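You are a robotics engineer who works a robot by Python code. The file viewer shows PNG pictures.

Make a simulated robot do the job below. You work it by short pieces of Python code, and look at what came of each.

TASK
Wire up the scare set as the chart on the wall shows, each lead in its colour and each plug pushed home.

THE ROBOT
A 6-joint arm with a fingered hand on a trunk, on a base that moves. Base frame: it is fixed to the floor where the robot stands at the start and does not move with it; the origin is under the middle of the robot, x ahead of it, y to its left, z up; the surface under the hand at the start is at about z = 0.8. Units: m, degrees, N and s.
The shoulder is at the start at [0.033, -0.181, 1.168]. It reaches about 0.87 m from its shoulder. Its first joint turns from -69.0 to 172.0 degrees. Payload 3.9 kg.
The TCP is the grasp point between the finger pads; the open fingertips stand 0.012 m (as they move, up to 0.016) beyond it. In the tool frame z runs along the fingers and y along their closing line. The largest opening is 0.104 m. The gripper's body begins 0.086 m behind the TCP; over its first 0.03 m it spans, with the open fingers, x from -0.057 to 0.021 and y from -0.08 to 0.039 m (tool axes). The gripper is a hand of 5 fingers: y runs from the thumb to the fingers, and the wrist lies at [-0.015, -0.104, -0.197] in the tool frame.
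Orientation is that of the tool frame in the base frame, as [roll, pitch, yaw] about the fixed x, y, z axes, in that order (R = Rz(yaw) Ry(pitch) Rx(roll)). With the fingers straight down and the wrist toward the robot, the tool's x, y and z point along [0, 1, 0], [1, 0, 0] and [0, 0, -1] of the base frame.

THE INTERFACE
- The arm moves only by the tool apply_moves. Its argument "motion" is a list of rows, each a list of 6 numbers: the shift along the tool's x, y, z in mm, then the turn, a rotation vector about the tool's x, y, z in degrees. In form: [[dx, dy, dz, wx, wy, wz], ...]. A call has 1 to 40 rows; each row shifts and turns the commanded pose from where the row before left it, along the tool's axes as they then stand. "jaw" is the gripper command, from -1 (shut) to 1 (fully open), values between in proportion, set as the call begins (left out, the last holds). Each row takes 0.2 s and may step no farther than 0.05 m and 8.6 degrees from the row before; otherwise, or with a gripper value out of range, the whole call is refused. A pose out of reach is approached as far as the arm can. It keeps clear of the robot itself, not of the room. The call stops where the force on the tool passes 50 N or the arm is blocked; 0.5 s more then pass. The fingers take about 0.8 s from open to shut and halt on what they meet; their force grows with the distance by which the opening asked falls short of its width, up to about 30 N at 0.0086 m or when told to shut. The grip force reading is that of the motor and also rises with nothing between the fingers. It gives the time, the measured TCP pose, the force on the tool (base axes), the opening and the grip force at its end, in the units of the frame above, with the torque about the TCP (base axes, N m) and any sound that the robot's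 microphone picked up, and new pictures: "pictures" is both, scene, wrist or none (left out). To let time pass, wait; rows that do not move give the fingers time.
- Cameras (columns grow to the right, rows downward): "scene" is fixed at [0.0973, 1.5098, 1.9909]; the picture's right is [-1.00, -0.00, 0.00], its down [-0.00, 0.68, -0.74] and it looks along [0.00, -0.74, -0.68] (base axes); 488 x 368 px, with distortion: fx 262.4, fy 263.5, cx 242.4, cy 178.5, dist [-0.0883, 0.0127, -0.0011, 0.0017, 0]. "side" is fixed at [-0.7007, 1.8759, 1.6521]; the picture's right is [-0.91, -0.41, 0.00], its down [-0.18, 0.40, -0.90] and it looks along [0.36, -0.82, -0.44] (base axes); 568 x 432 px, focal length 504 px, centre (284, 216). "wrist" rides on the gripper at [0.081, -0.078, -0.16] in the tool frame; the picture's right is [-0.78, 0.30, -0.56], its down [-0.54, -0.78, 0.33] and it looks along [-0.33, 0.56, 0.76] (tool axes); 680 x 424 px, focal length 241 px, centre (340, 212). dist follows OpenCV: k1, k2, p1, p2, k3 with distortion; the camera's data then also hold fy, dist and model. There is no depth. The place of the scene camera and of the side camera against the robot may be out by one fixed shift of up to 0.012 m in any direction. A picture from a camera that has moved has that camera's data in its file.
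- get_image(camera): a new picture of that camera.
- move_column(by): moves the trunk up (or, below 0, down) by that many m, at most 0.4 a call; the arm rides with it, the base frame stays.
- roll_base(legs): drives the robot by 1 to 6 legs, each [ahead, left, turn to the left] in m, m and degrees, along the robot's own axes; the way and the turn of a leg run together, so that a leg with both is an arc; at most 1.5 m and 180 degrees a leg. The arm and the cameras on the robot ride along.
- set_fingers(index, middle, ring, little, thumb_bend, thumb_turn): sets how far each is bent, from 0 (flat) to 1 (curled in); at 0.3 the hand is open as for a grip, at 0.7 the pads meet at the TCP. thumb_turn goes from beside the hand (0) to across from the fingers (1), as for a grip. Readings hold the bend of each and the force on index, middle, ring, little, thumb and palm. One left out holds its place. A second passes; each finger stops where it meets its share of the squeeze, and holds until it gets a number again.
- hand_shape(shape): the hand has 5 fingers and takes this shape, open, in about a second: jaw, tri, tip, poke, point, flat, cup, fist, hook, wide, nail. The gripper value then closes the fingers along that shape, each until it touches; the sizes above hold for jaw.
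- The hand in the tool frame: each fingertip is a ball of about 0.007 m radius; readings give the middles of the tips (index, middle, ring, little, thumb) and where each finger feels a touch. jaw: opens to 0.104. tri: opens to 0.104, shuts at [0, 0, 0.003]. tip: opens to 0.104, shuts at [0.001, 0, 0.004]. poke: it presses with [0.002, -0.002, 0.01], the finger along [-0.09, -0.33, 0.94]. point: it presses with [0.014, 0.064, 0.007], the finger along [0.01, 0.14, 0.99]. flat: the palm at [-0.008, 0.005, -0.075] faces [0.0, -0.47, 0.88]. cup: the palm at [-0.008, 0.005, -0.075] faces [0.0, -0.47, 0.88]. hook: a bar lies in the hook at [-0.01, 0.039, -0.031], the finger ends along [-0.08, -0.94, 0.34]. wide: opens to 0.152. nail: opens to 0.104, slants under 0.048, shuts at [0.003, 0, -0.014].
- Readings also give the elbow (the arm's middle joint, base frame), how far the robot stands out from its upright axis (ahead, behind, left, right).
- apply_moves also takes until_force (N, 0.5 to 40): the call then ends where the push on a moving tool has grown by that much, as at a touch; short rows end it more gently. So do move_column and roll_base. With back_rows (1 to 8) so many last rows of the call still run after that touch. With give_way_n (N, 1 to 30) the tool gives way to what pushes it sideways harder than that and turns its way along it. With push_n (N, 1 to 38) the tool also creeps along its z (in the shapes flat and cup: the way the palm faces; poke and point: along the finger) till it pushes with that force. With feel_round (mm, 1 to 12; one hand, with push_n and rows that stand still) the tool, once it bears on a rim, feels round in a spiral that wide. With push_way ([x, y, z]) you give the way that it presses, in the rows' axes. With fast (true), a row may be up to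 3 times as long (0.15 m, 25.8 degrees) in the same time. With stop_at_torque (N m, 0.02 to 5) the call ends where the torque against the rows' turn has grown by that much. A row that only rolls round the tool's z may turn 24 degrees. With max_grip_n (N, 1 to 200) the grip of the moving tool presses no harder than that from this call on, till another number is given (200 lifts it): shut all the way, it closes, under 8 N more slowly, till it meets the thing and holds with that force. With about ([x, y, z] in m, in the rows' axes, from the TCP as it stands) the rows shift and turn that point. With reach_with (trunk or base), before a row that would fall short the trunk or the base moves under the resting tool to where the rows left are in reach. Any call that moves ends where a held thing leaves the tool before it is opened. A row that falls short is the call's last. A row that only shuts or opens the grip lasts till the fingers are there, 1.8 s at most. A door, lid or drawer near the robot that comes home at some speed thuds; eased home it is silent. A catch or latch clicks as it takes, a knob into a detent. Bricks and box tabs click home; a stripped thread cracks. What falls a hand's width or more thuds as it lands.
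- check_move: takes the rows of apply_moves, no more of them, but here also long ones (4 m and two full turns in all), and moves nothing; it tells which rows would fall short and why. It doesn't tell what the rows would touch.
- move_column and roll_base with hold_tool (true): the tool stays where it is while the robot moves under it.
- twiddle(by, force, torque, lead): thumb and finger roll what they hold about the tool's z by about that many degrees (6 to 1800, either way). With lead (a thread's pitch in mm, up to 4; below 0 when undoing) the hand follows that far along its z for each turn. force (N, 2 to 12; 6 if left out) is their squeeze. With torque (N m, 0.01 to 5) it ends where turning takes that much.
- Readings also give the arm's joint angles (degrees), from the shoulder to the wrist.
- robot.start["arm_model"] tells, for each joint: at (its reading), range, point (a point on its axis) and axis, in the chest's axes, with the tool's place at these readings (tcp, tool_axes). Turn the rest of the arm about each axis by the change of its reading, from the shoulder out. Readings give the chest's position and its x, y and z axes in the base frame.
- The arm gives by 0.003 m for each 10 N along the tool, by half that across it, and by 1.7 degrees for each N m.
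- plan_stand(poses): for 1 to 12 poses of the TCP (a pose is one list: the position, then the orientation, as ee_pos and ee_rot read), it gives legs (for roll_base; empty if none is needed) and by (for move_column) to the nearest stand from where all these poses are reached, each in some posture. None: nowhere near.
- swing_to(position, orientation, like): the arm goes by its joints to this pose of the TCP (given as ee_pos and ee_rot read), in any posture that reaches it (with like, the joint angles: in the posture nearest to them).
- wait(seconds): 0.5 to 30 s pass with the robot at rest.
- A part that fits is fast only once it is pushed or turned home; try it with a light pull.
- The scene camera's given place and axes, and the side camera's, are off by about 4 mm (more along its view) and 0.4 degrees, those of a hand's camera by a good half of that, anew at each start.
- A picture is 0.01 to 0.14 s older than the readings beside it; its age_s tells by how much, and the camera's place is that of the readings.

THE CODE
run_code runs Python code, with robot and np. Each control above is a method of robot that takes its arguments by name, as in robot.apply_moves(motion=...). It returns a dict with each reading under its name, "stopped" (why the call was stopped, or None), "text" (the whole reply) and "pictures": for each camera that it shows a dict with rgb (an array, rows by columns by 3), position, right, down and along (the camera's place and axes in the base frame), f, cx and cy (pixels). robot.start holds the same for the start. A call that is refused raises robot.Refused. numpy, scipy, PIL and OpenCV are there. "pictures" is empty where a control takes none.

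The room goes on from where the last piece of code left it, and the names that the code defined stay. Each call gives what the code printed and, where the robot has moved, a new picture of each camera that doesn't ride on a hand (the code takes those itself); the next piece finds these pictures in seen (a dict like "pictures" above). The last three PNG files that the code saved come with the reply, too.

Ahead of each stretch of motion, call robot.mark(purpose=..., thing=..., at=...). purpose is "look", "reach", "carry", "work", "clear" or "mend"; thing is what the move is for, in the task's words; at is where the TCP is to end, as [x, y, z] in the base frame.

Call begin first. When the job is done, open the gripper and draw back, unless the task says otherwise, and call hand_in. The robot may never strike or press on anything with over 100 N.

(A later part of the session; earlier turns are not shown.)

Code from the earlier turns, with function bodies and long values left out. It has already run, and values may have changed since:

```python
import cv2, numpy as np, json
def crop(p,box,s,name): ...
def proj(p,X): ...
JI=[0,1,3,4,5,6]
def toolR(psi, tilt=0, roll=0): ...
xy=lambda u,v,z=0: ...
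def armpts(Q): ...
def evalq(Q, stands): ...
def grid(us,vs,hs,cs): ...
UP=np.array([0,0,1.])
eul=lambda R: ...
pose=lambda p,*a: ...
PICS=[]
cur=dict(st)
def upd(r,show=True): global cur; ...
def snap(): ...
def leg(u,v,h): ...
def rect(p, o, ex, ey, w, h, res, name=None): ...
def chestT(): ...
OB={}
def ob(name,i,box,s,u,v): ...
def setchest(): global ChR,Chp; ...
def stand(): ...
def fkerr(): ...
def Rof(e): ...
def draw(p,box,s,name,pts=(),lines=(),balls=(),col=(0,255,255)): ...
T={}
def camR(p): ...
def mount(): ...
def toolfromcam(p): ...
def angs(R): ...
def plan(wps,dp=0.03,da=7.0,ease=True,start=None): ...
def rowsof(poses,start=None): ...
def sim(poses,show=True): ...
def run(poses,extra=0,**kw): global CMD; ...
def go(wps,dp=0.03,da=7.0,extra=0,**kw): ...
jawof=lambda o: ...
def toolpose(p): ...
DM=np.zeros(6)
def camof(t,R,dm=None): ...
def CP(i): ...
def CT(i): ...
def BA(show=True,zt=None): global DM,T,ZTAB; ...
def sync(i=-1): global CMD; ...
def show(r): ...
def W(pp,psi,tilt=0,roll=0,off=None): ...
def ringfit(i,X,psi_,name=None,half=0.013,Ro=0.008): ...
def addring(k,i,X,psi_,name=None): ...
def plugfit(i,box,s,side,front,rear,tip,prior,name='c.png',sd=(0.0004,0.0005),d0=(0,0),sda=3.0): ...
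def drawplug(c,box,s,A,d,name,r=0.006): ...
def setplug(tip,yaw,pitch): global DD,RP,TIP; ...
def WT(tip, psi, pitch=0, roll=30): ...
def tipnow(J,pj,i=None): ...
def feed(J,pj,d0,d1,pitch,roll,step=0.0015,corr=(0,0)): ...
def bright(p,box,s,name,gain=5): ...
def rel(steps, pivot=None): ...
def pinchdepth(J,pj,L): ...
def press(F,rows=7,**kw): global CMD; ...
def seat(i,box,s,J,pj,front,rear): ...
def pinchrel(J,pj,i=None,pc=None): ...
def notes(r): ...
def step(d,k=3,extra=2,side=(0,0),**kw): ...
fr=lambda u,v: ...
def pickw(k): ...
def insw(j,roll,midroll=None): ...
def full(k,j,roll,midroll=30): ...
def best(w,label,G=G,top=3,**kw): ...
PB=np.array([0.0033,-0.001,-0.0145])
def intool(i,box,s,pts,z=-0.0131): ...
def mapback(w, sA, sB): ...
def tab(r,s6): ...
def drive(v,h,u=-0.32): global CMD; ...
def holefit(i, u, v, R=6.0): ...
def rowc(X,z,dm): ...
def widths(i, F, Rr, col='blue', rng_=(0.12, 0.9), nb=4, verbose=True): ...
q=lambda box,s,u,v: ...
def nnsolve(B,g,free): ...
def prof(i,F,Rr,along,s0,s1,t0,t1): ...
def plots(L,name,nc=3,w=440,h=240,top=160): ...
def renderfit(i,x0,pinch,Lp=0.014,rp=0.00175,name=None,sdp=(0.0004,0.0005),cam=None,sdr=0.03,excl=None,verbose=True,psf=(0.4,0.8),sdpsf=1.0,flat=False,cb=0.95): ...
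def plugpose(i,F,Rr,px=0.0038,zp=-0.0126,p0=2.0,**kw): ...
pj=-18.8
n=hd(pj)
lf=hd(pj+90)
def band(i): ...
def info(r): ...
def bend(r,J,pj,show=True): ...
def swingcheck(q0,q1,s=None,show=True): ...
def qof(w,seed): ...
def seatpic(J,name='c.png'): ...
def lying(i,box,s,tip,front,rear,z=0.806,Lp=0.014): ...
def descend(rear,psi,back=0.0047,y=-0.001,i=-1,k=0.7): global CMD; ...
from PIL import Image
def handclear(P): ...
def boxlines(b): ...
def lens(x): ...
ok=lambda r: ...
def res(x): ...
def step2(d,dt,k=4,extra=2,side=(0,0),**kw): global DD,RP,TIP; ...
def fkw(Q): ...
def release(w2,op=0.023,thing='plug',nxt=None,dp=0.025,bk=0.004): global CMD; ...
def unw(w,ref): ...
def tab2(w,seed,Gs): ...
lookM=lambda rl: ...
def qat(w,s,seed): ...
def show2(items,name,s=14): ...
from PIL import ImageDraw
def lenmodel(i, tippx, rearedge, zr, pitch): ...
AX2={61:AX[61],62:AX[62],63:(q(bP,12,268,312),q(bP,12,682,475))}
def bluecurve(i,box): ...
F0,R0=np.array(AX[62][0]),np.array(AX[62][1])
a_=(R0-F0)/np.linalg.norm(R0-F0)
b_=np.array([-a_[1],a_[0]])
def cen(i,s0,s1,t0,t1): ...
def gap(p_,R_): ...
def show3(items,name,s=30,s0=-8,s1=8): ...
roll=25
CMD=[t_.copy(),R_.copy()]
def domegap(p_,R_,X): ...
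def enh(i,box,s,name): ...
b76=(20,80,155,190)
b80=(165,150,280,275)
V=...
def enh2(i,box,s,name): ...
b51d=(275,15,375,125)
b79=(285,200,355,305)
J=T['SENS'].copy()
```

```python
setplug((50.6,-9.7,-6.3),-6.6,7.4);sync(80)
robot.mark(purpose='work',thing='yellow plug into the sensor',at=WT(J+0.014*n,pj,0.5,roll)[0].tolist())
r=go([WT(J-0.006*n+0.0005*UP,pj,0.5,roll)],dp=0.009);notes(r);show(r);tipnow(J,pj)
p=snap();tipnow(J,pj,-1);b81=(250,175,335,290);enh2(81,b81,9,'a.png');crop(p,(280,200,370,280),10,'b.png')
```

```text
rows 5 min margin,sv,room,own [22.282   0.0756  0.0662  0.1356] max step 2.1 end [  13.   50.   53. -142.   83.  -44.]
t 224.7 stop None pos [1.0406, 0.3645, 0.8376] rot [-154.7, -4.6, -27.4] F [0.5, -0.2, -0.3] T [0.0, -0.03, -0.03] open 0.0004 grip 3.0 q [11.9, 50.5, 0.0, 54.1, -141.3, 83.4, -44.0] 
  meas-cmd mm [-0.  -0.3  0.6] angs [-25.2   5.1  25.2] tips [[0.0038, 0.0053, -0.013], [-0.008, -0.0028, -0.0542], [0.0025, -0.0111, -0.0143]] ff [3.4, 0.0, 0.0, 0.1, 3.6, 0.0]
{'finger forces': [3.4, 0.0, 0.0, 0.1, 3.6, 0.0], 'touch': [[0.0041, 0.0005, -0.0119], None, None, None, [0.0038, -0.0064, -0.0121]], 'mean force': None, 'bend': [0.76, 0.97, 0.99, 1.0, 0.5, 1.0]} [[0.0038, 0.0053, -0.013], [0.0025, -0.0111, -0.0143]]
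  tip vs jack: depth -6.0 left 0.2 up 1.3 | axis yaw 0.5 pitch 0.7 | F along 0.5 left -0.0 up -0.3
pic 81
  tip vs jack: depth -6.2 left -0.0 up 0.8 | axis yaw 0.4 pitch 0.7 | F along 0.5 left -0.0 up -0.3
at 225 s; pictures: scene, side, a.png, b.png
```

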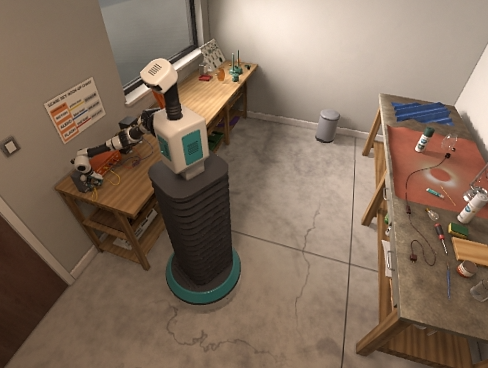

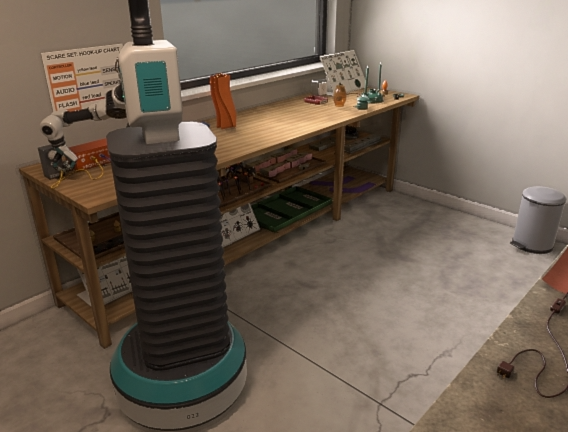

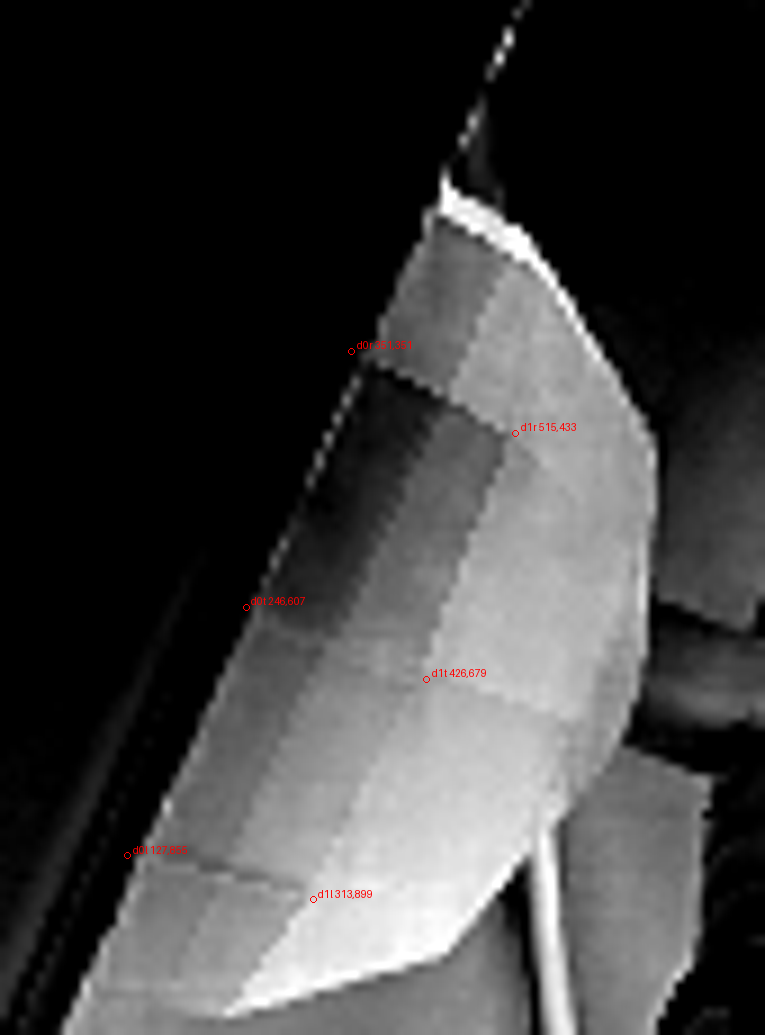

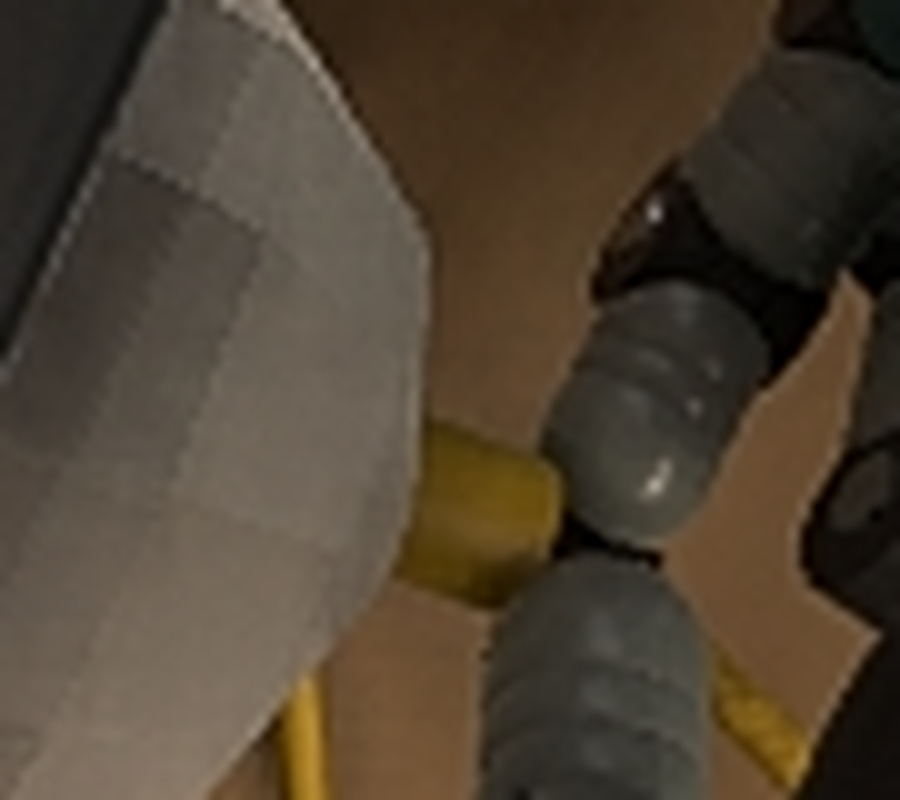

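```python
P=[(CMD[0]+n*0.0015*k-0.0001*min(k,3)*UP,CMD[1]) for k in range(1,10)]
r=run(P,until_force=2);notes(r);show(r);tipnow(J,pj);bend(r,J,pj)
p=snap();e=tipnow(J,pj,-1)
t_,R_=toolpose(p);CMD=[t_.copy(),R_.copy()]
r=step2(0.0045,1.0,k=3,extra=3,side=(0.1,0.4));show(r);tipnow(J,pj);M=bend(r,J,pj)
p=snap();e=tipnow(J,pj,-1);crop(p,(280,170,440,350),6,'a.png')
```

```text
t 227.2 stop stopped in row 9: the force on the tool changed by as much as was asked; the commanded pose now lies on the row's line, as far along as the tool got pos [1.0511, 0.3614, 0.8377] rot [-154.7, -4.6, -27.4] F [0.7, -0.5, -0.5] T [0.03, 0.01, 0.0] open 0.0003 grip 3.7 q [14.5, 50.1, 0.0, 50.4, -142.6, 82.7, -46.3] 
  meas-cmd mm [-2.3  1.   1. ] angs [-25.2   5.1  25.2] tips [[0.0038, 0.0053, -0.013], [-0.008, -0.0028, -0.0542], [0.0025, -0.0111, -0.0143]] ff [3.4, 0.0, 0.0, 0.1, 3.6, 0.1]
  NOTE ["stopped in row 9: the force on the tool changed by as much as was asked; the commanded pose now lies on the row's line, as far along as the tool got"]
{'finger forces': [3.4, 0.0, 0.0, 0.1, 3.6, 0.1], 'touch': [[0.004, -0.0003, -0.0125], None, None, None, [0.0035, -0.0053, -0.0119]], 'mean force': None, 'bend': [0.76, 0.97, 0.99, 1.0, 0.5, 1.0]} [[0.0038, 0.0053, -0.013], [0.0025, -0.0111, -0.0143]]
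  tip vs jack: depth 5.0 left 0.6 up 1.4 | axis yaw 0.5 pitch 0.7 | F along 0.8 left -0.2 up -0.5
  F along 0.8 left -0.2 up -0.5 | moment at the hole: about left -0.016 about up 0.011
pic 82
  tip vs jack: depth 4.6 left 0.1 up 1.7 | axis yaw 0.5 pitch 0.7 | F along 0.8 left -0.2 up -0.5
t 228.8 stop None pos [1.0536, 0.3611, 0.8381] rot [-154.6, -5.2, -27.9] F [-3.4, 0.3, -0.8] T [0.01, -0.03, -0.04] open 0.0001 grip 6.1 q [15.1, 49.9, 0.0, 49.9, -143.5, 82.2, -45.9] 
  meas-cmd mm [-1.4  1.5 -0.3] angs [-25.4   5.8  25.3] tips [[0.0038, 0.0053, -0.013], [-0.0072, -0.0024, -0.0583], [0.001, -0.011, -0.0147]] ff [6.3, 0.0, 0.0, 0.0, 5.6, 0.1]
  touch [[0.0051, -0.0008, -0.0116], None, None, None, [0.003, -0.0063, -0.0125]]
{'finger forces': [6.3, 0.0, 0.0, 0.0, 5.6, 0.1], 'touch': [[0.0051, -0.0008, -0.0116], None, None, None, [0.003, -0.0063, -0.0125]], 'mean force': [-3.9, 1.08, -0.15], 'bend': [0.76, 1.0, 1.0, 1.0, 0.5, 1.0]} [[0.0038, 0.0053, -0.013], [0.001, -0.011, -0.0147]]
  tip vs jack: depth 7.3 left 1.1 up 1.6 | axis yaw 0.4 pitch 0.4 | F along -4.0 left -0.2 up -0.1
  F along -3.3 left -0.8 up -0.8 | moment at the hole: about left -0.023 about up 0.007
pic 83
  tip vs jack: depth 7.2 left 0.6 up 1.6 | axis yaw 0.4 pitch 0.5 | F along -4.0 left -0.2 up -0.1
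at 229 s; pictures: scene, side, a.png
```

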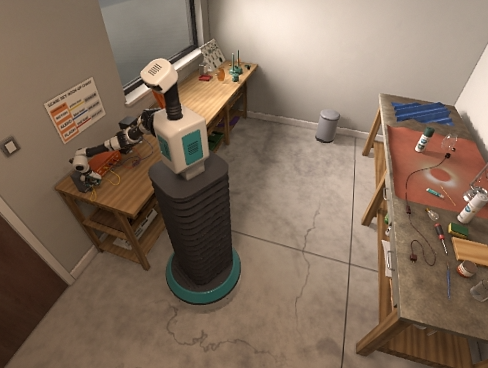

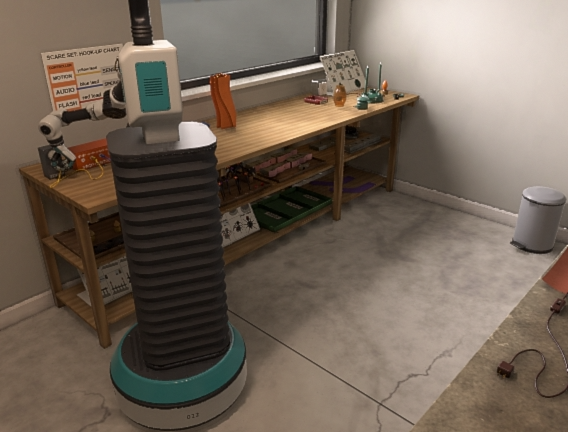

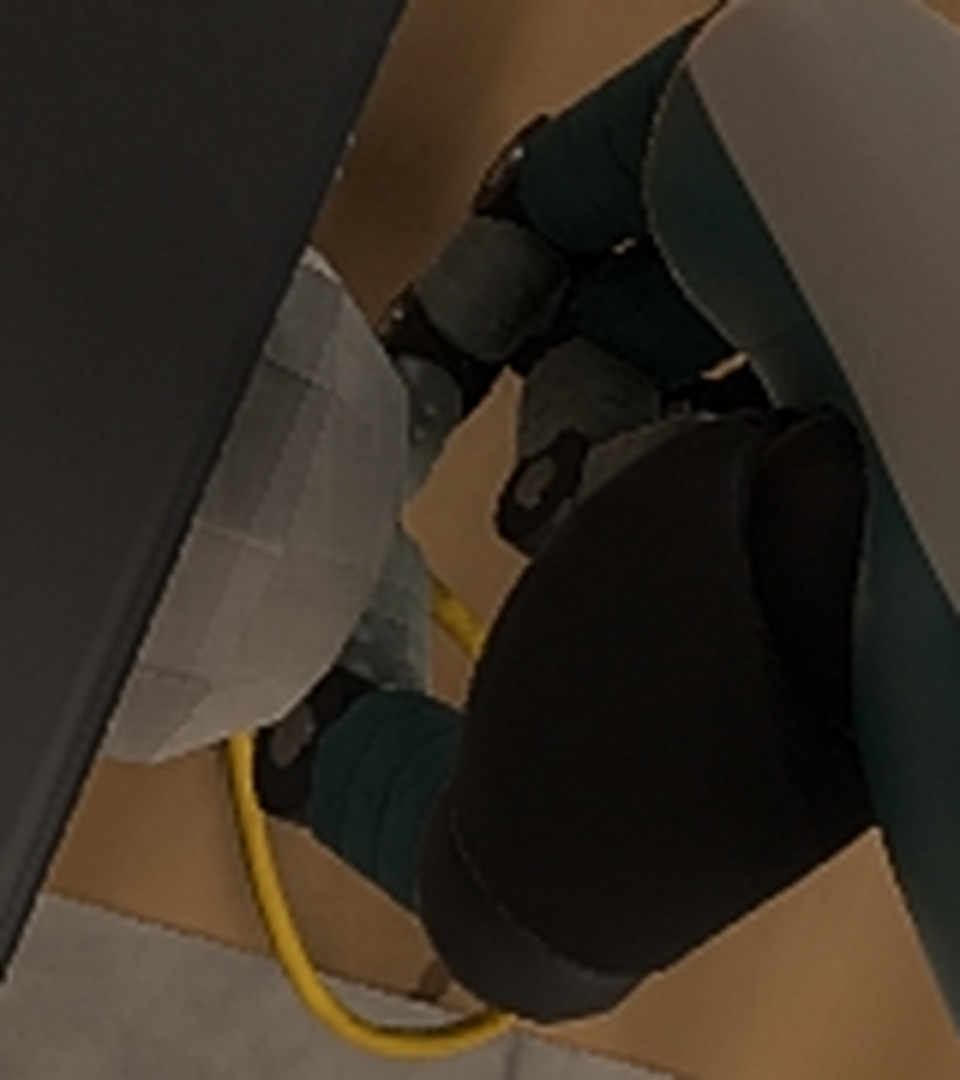

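```python
r=step2(0.0075,3.0,k=4,side=(0.0,0.3),jaw=-1,max_grip_n=12);show(r);tipnow(J,pj);M=bend(r,J,pj)
if 'snap' not in r['text'] and abs(M@lf)<0.12 and abs(M[2])<0.12 and np.array(r['mean force'])@n>-14:
    r=step2(0.0055,1.5,k=3,side=(0.4,1.0));show(r);tipnow(J,pj);bend(r,J,pj)
p=snap();tipnow(J,pj,-1);crop(p,(280,170,440,350),6,'a.png')
```

```text
t 230.1 stop None pos [1.0605, 0.3585, 0.8369] rot [-154.6, -7.7, -29.5] F [-9.9, 1.9, -0.6] T [-0.04, -0.04, -0.1] open 0.0001 grip 11.6 q [15.0, 49.5, 0.0, 50.3, -145.4, 81.0, -43.2] 
  meas-cmd mm [-2.2  1.6 -1.7] angs [-25.9   8.5  25.2] tips [[0.0056, 0.0049, -0.0115], [-0.0072, -0.0024, -0.0583], [0.0003, -0.0099, -0.0145]] ff [15.0, 0.0, 0.0, 0.0, 12.2, 0.0]
  touch [[0.0051, 0.001, -0.0085], None, None, None, [0.0034, -0.0056, -0.0105]]
{'finger forces': [15.0, 0.0, 0.0, 0.0, 12.2, 0.0], 'touch': [[0.0051, 0.001, -0.0085], None, None, None, [0.0034, -0.0056, -0.0105]], 'mean force': [-10.0, 2.81, -1.32], 'bend': [0.75, 1.0, 1.0, 1.0, 0.5, 1.0]} [[0.0056, 0.0049, -0.0115], [0.0003, -0.0099, -0.0145]]
  tip vs jack: depth 14.0 left 0.6 up 0.4 | axis yaw 0.1 pitch 0.2 | F along -10.4 left -0.6 up -1.3
  F along -10.0 left -1.4 up -0.6 | moment at the hole: about left 0.057 about up -0.021
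t 231.2 stop None pos [1.063, 0.3554, 0.8382] rot [-154.5, -8.8, -29.9] F [-11.1, 2.7, -0.7] T [0.01, -0.04, -0.07] open 0.0001 grip 12.4 q [15.4, 49.4, 0.0, 50.0, -146.4, 80.4, -42.6] 
  meas-cmd mm [-5.4 -0.  -1.3] angs [-25.7   9.7  25.2] tips [[0.0056, 0.0049, -0.0115], [-0.0072, -0.0024, -0.0583], [0.0003, -0.0099, -0.0145]] ff [16.8, 0.0, 0.1, 0.0, 14.1, 0.1]
  touch [[0.0058, 0.0022, -0.0104], None, None, None, [0.003, -0.0048, -0.0107]]
  NOTE ['heard: snap']
{'finger forces': [16.8, 0.0, 0.1, 0.0, 14.1, 0.1], 'touch': [[0.0058, 0.0022, -0.0104], None, None, None, [0.003, -0.0048, -0.0107]], 'mean force': [-10.79, 2.59, -1.49], 'bend': [0.75, 1.0, 1.0, 1.0, 0.5, 1.0]} [[0.0056, 0.0049, -0.0115], [0.0003, -0.0099, -0.0145]]
  tip vs jack: depth 17.1 left -1.3 up 1.5 | axis yaw 0.3 pitch -0.1 | F along -11.0 left -1.0 up -1.5
  F along -11.4 left -1.0 up -0.7 | moment at the hole: about left 0.076 about up -0.030
pic 84
  tip vs jack: depth 16.4 left -0.9 up 1.5 | axis yaw 0.3 pitch -0.0 | F along -11.0 left -1.0 up -1.5
at 231 s; pictures: scene, side, a.png
```

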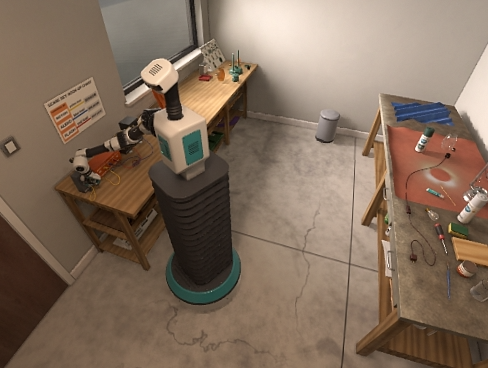

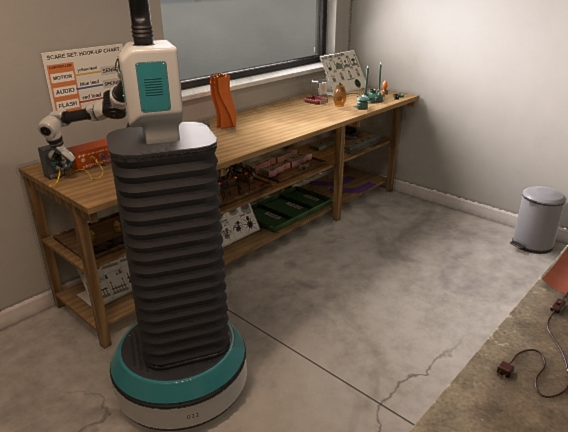

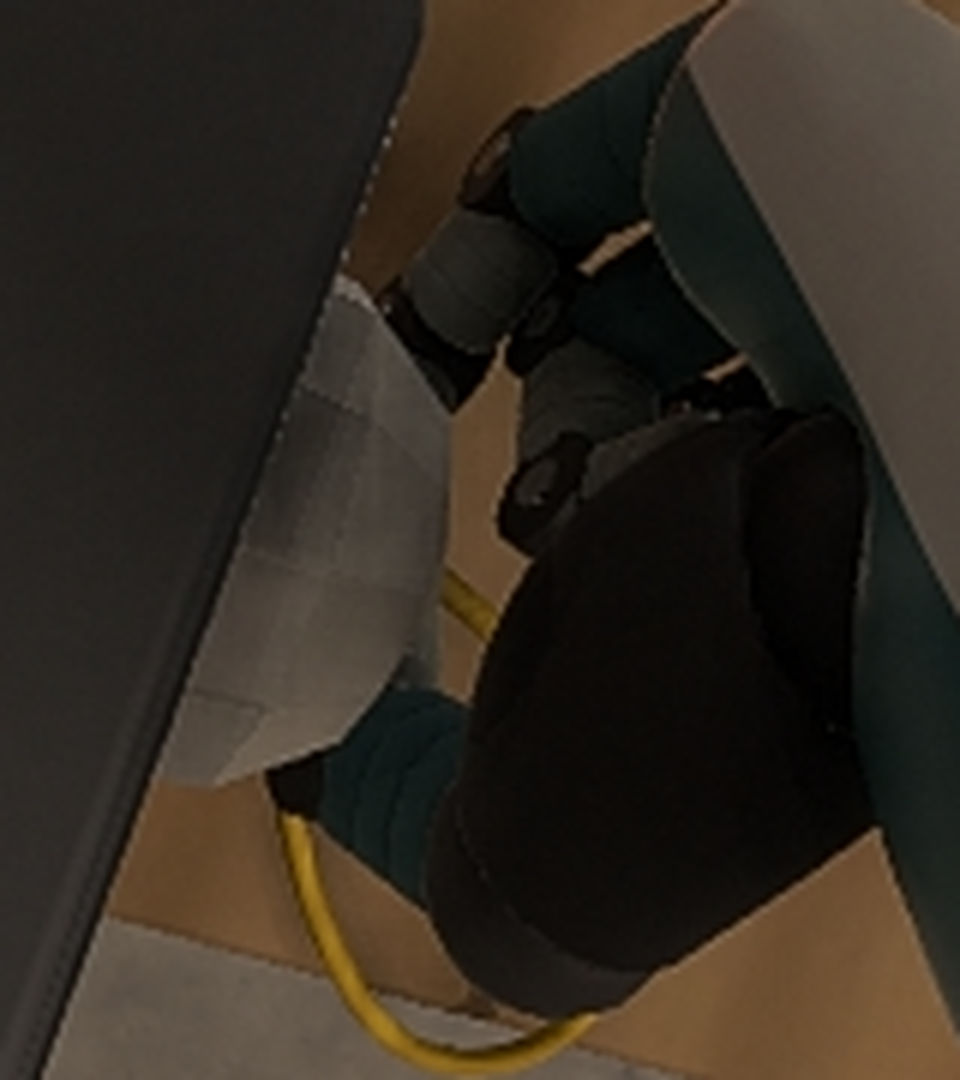

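```python
robot.mark(purpose='work',thing='yellow plug in the sensor, light pull',at=(CMD[0]-0.008*n).tolist())
r=step(-0.0082,k=4,side=(-0.3,-0.8));tipnow(J,pj);show(r)
c0=CT(84);JJ={k:T[k] for k in('SENS','MOTION','AUDIO','FLASH','SPOT','spk')}
p_,R_=np.array(cur['ee_pos']),Rof(cur['ee_rot'])
for (u_,v_,z_,ps,tl,rl) in[(0.20,0.62,0.95,pj,22,25),(0.19,0.60,0.97,pj,25,20),(0.20,0.62,0.96,pj+10,22,15),(0.19,0.62,0.97,pj+15,20,15),(0.2,0.60,0.96,pj+10,15,20),(0.18,0.62,0.96,pj+20,15,20)]:
    w=W(xy(u_,v_,z_),ps,tl,rl,PB);c=camof(w[0],toolR(*w[1:]),DM)
    v1=W(xy(0.31,0.69,0.895),pj-4,13,25,PB)
    P=plan([(p_-0.02*R_[:,2]-0.012*n,*angs(R_)),v1,w],start=(p_,R_));print(u_,v_,z_,ps,tl,rl,{k:proj(c,X).round().tolist() for k,X in JJ.items()},round(domegap(w[0],toolR(*w[1:]),J)*1e3));sim(P)
```

```text
t 232.9 stop None pos [1.0613, 0.3568, 0.8382] rot [-154.4, -9.2, -29.8] F [1.3, -0.4, -1.7] T [0.03, 0.06, 0.02] open 0.0001 grip 11.9 q [13.8, 49.9, 0.0, 52.2, -145.6, 80.7, -41.4] 
  meas-cmd mm [ 0.8 -1.  -0.5] angs [-25.4  10.2  25.2] tips [[0.0046, 0.0059, -0.0129], [-0.0079, -0.0018, -0.0586], [0.0011, -0.0104, -0.0147]] ff [9.9, 0.1, 0.0, 0.0, 13.3, 0.1]
  touch [[0.0041, 0.0002, -0.0105], None, None, None, [0.0047, -0.0062, -0.0105]]
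  tip vs jack: depth 15.0 left -0.4 up 1.9 | axis yaw 0.5 pitch 0.3 | F along 1.2 left 1.1 up -1.4
{'finger forces': [9.9, 0.1, 0.0, 0.0, 13.3, 0.1], 'touch': [[0.0041, 0.0002, -0.0105], None, None, None, [0.0047, -0.0062, -0.0105]], 'mean force': [1.44, 0.63, -1.45], 'bend': [0.76, 1.0, 1.0, 1.0, 0.5, 1.0]} [[0.0046, 0.0059, -0.0129], [0.0011, -0.0104, -0.0147]]
0.2 0.62 0.95 -18.8 22 25 {'SENS': [120.0, 255.0], 'MOTION': [195.0, 114.0], 'AUDIO': [212.0, 82.0], 'FLASH': [229.0, 51.0], 'SPOT': [284.0, -53.0], 'spk': [321.0, -121.0]} 13
IK fails at 6
0.19 0.6 0.97 -18.8 25 20 {'SENS': [118.0, 283.0], 'MOTION': [193.0, 151.0], 'AUDIO': [210.0, 122.0], 'FLASH': [225.0, 96.0], 'SPOT': [275.0, 8.0], 'spk': [306.0, -46.0]} 13
IK fails at 7
0.2 0.62 0.96 -8.8 22 15 {'SENS': [118.0, 234.0], 'MOTION': [225.0, 122.0], 'AUDIO': [247.0, 100.0], 'FLASH': [266.0, 79.0], 'SPOT': [328.0, 14.0], 'spk': [365.0, -24.0]} 12
IK fails at 7
0.19 0.62 0.97 -3.8000000000000007 20 15 {'SENS': [118.0, 208.0], 'MOTION': [233.0, 112.0], 'AUDIO': [256.0, 92.0], 'FLASH': [277.0, 74.0], 'SPOT': [344.0, 18.0], 'spk': [384.0, -16.0]} 12
IK fails at 7
0.2 0.6 0.96 -8.8 15 20 {'SENS': [83.0, 225.0], 'MOTION': [206.0, 103.0], 'AUDIO': [232.0, 78.0], 'FLASH': [255.0, 55.0], 'SPOT': [330.0, -19.0], 'spk': [375.0, -64.0]} 11
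IK fails at 6
0.18 0.62 0.96 1.1999999999999993 15 20 {'SENS': [104.0, 159.0], 'MOTION': [238.0, 70.0], 'AUDIO': [266.0, 52.0], 'FLASH': [291.0, 35.0], 'SPOT': [373.0, -20.0], 'spk': [423.0, -53.0]} 12
IK fails at 7
at 233 s; pictures: scene, side
```

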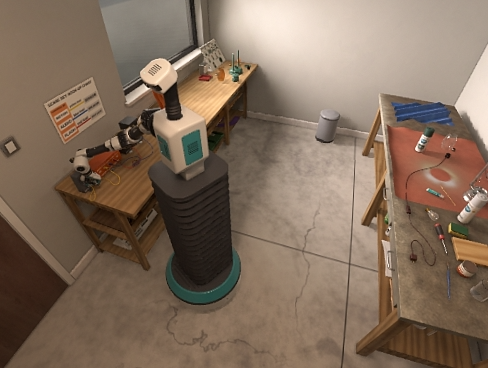

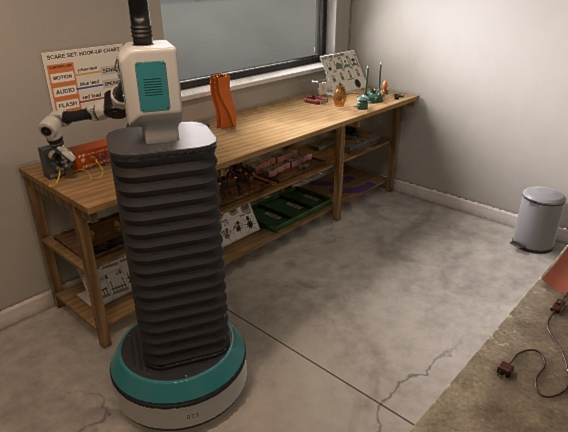

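```python
import itertools,io,contextlib
out=[]
for u_,v_,z_,ps,tl,rl in itertools.product((0.17,0.21,0.25),(0.64,0.69,0.74),(0.93,0.97),(pj-10,pj+10,pj+30),(0,10,20),(0,12,25)):
    w=W(xy(u_,v_,z_),ps,tl,rl,PB);c=camof(w[0],toolR(*w[1:]),DM)
    px=np.array([proj(c,JJ[k]) for k in('SENS','MOTION','AUDIO','FLASH')])
    if px.min()<15 or px[:,1].max()>400 or domegap(w[0],toolR(*w[1:]),J)<0.008:continue
    q_=qof(w,np.array([-10,60,0,90,-130,80,-20.]))
    if q_ is None:continue
    ev=np.array(evalq(q_[None],stand()[None]))[:,0]
    if ev[0]>12 and ev[1]>0.05:out.append((np.abs(q_-cur['joint angles']).max(),u_,v_,z_,ps-pj,tl,rl,*ev,*q_[JI]))
out=np.array(out);print(len(out));np.set_printoptions(linewidth=200);print(out[np.argsort(out[:,0])][:25].round(2))
```

```text
9
[[  45.7     0.25    0.74    0.93   30.     10.     12.     12.78    0.08    0.22    0.14   -2.54   54.02   97.9  -151.22  101.04  -49.87]
 [  49.6     0.21    0.69    0.93   30.      0.     12.     14.6     0.06    0.24    0.16  -12.26   62.95  101.8  -137.11  100.4   -47.6 ]
 [  51.97    0.25    0.64    0.93   30.     10.      0.     16.73    0.06    0.22    0.16  -20.48   68.31  104.17 -147.27   97.23  -38.47]
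 [  53.72    0.25    0.69    0.93   30.     20.     12.     18.44    0.06    0.23    0.16  -20.5    68.65  105.92 -145.56   85.6   -28.85]
 [  55.58    0.21    0.69    0.93   30.     10.     12.     21.21    0.06    0.23    0.16  -18.13   66.05  107.78 -140.65   93.79  -35.53]
 [  58.99    0.21    0.64    0.93   30.     10.      0.     13.59    0.06    0.22    0.16  -23.02   66.83  111.19 -148.62  101.41  -33.68]
 [  60.83    0.21    0.69    0.93   30.     20.     12.     15.9     0.06    0.23    0.16  -22.72   66.87  113.03 -148.1    90.12  -24.29]
 [  62.46    0.17    0.69    0.93   30.     10.     12.     16.81    0.06    0.23    0.16  -20.     63.44  114.66 -143.26   98.19  -31.27]
 [  67.5     0.17    0.69    0.93   30.     20.     12.     12.01    0.06    0.23    0.16  -24.06   62.99  119.7  -151.99   95.72  -21.8 ]]
at 233 s; pictures: none, as the robot has not moved
```

```python
v1=W(xy(0.315,0.695,0.895),pj+1,11,22,PB);wF=W(xy(0.20,0.69,0.935),pj+28,10,12,PB)
P=plan([(p_-0.024*R_[:,2]-0.012*n,*angs(R_)),v1,wF],start=(p_,R_));assert sim(P) is not None
r=release([v1],op=0.022,thing='yellow plug in the sensor',bk=0.012,dp=0.022);notes(r);show(r)
assert r['stopped'] is None
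robot.mark(purpose='clear',thing='scare set',at=wF[0].tolist())
r=go([wF],jaw=1);notes(r);show(r)
p=snap();Image.fromarray(p['rgb']).resize((1360,848),Image.LANCZOS).save('a.png')
def seats(keys,name):
    c=CP(-1);ims=[]
    for k in keys:
        u,v=proj(c,T[k]-0.012*n);box=(int(u-26),int(v-22),int(u+26),int(v+22));drawplug(c,box,10,T[k],n,'tmp.png');a=np.array(Image.open('tmp.png').convert('RGB'))
        b=np.array(Image.fromarray(PICS[-1]['rgb']).crop(box).resize((520,440),Image.LANCZOS));ims.append(np.vstack([np.clip(b*1.5,0,255).astype(np.uint8),a]))
    Image.fromarray(np.hstack(ims)).save(name)
seats(['SENS','MOTION'],'b.png');seats(['AUDIO','FLASH'],'c.png')
```

```text
rows 9 min margin,sv,room,own [18.8958  0.0571  0.071   0.1382] max step 9.0 end [ -18.   66.  110. -140.   96.  -33.]
rows 8 min margin,sv,room,own [17.9744  0.075   0.0591  0.1347] max step 6.2 end [  -2.   58.   78. -138.   88.  -32.]
t 235.7 stop None pos [0.9974, 0.3692, 0.8814] rot [-157.6, -10.2, -22.2] F [-0.3, -0.4, 0.1] T [-0.03, 0.02, 0.01] open 0.0222 grip 0.1 q [-2.6, 58.2, 0.0, 78.4, -137.4, 88.3, -31.1] 
  meas-cmd mm [-1.4  0.7  0.6] angs [-18.  11.  22.] tips [[0.0021, 0.0182, -0.0127], [-0.0094, -0.0037, -0.0476], [0.0022, -0.0192, -0.0148]] ff [0.1, 0.0, 0.0, 0.1, 0.0, 0.0]
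{'finger forces': [0.1, 0.0, 0.0, 0.1, 0.0, 0.0], 'touch': None, 'mean force': None, 'bend': [0.72, 0.93, 0.95, 0.96, 0.5, 1.0]} [[0.0021, 0.0182, -0.0127], [0.0022, -0.0192, -0.0148]]
rows 6 min margin,sv,room,own [18.8958  0.0571  0.1478  0.1503] max step 6.7 end [ -18.   66.  110. -140.   96.  -33.]
t 238.0 stop None pos [0.8838, 0.4003, 0.9206] rot [-168.0, -9.9, 6.5] F [-0.3, 0.7, 0.4] T [-0.01, 0.01, -0.04] open 0.0987 grip 0.0 q [-17.4, 65.0, 0.0, 110.2, -141.1, 97.7, -32.1] 
  meas-cmd mm [-2.3  2.7  0.3] angs [ 8.6 10.1 11.8] tips [[0.0001, 0.0587, 0.0024], [-0.0091, -0.0042, -0.0465], [0.0003, -0.0591, 0.0019]] ff [0.0, 0.0, 0.0, 0.0, 0.0, 0.0]
{'finger forces': [0.0, 0.0, 0.0, 0.0, 0.0, 0.0], 'touch': None, 'mean force': None, 'bend': [0.31, 0.93, 0.95, 0.96, 0.33, 0.97]} [[0.0001, 0.0587, 0.0024], [0.0003, -0.0591, 0.0019]]
pic 85
at 238 s; pictures: scene, side, b.png, tmp.png, c.png
```

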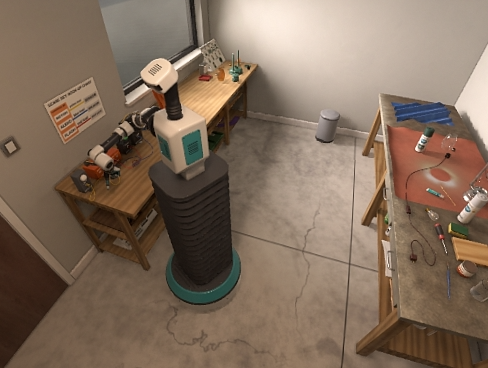

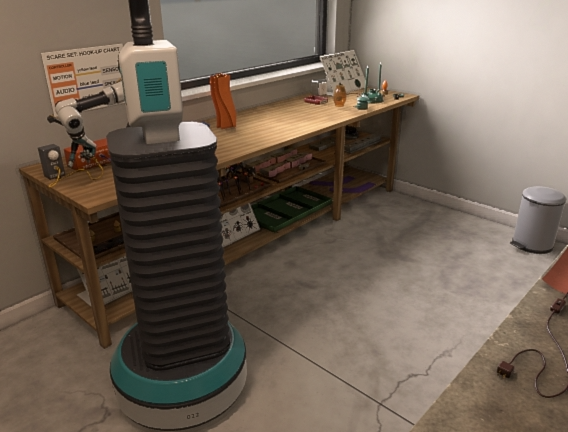

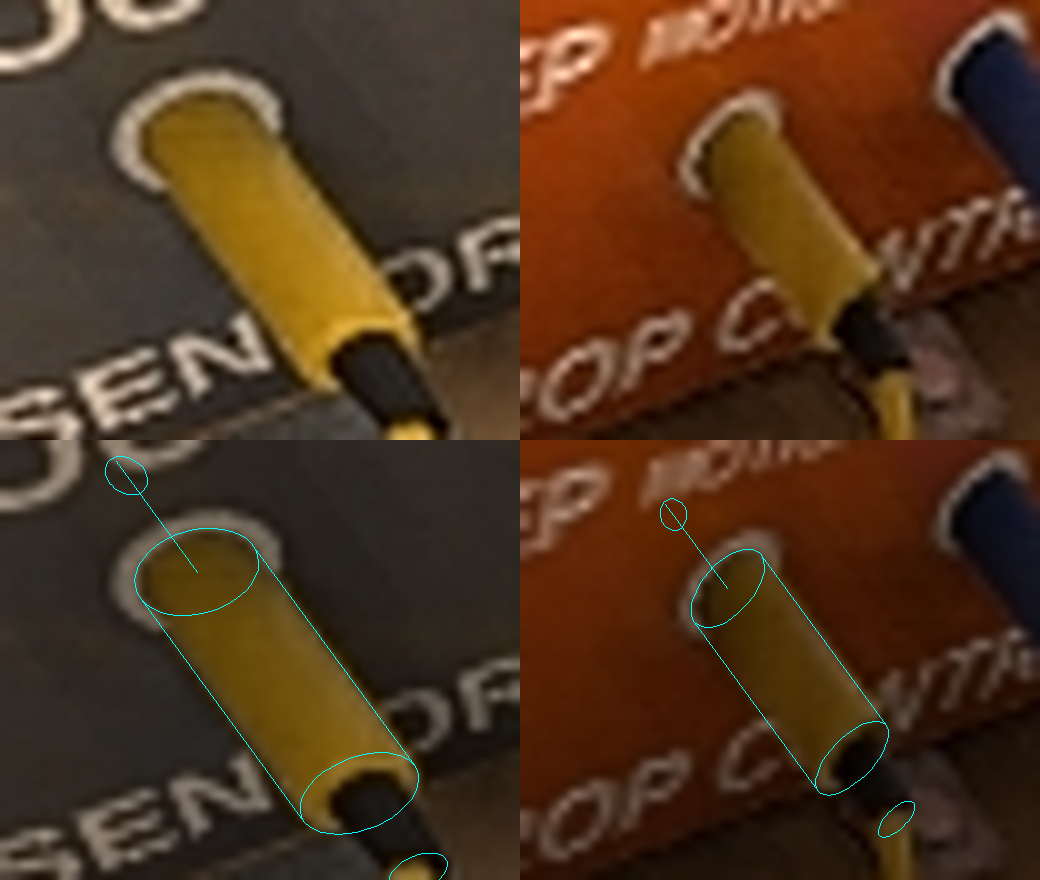

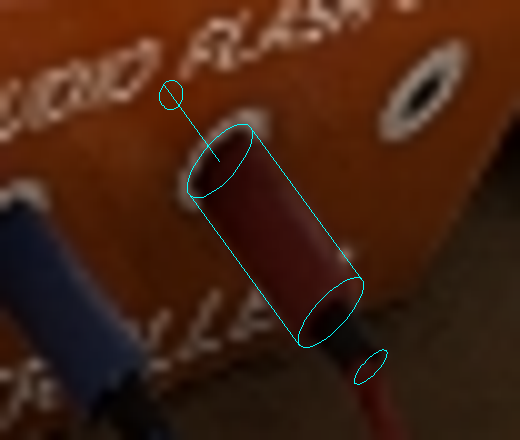

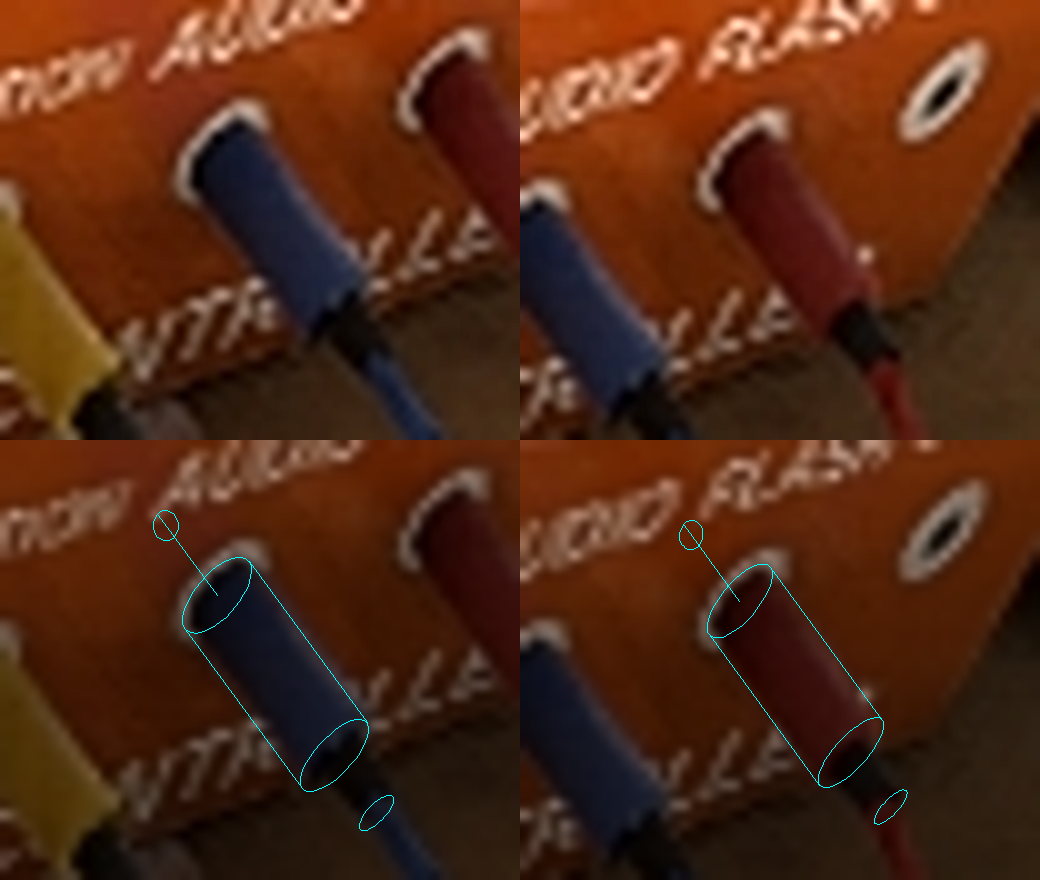

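```python
Image.fromarray(PICS[-1]['rgb']).resize((1360,848),Image.LANCZOS).save('a.png')
crop(seen['scene'],(35,70,205,220),6,'b.png')
crop(robot.start['pictures']['side'],(30,35,140,125),9,'c.png')
print({k:proj(CP(-1),T[k]).round() for k in('SPOT','spk')})
```

```text
{'SPOT': array([425.,  20.]), 'spk': array([462.,   8.])}
at 238 s; pictures: a.png, b.png, c.png
```

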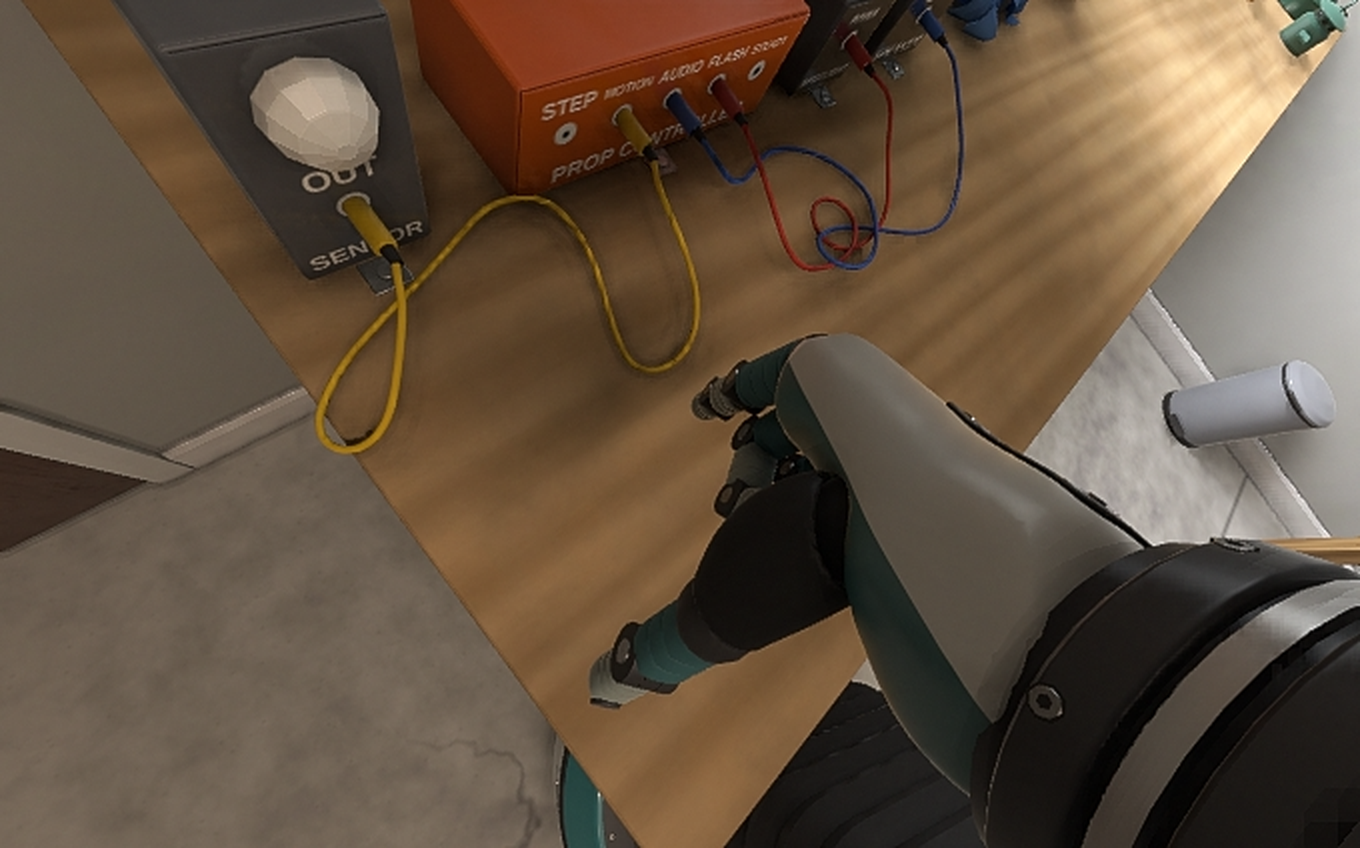

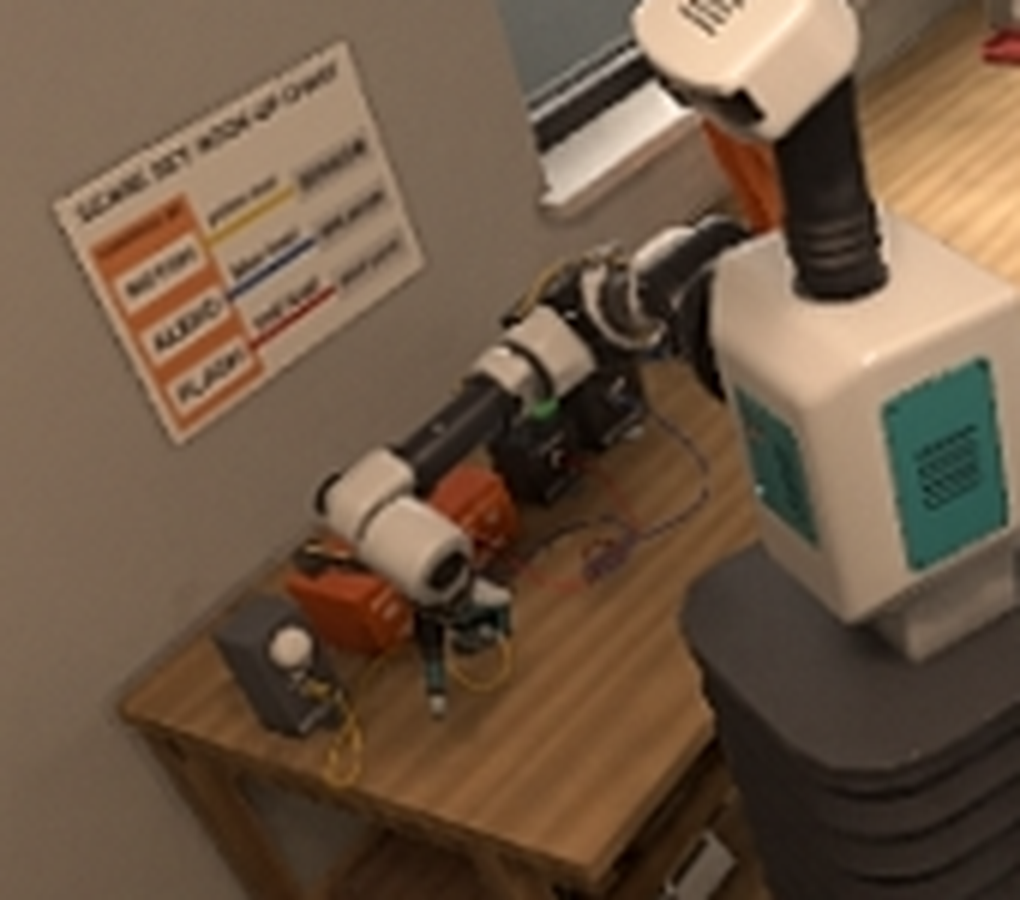

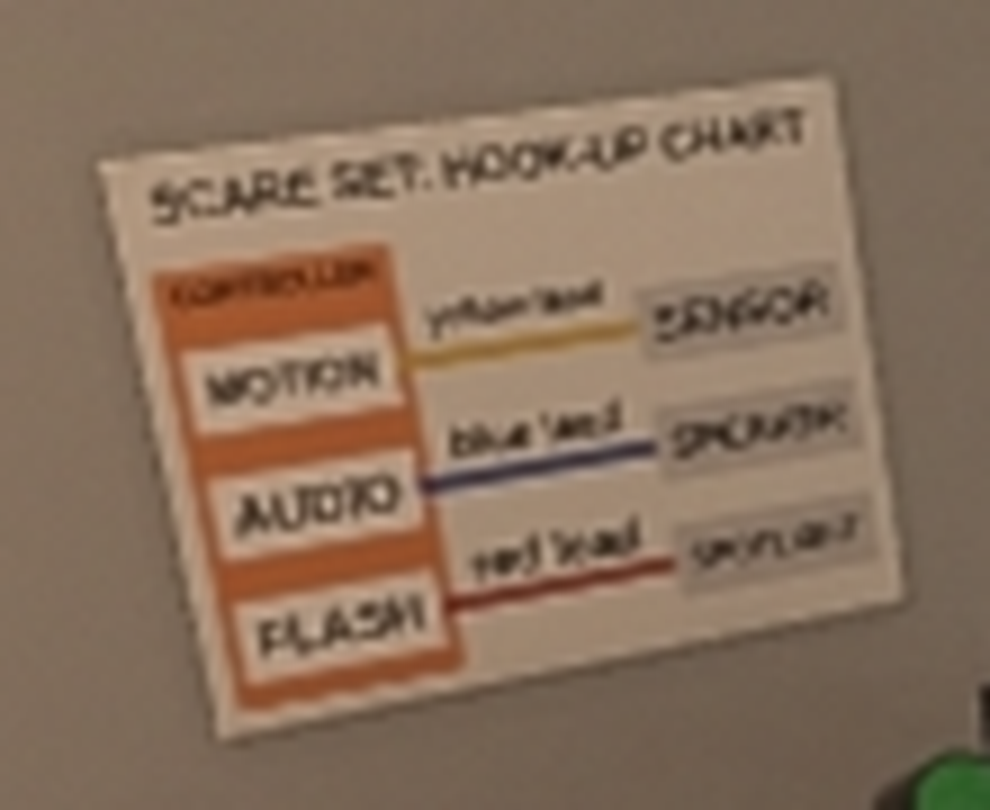

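Request:
hand_in()

```text
Handed in.
```

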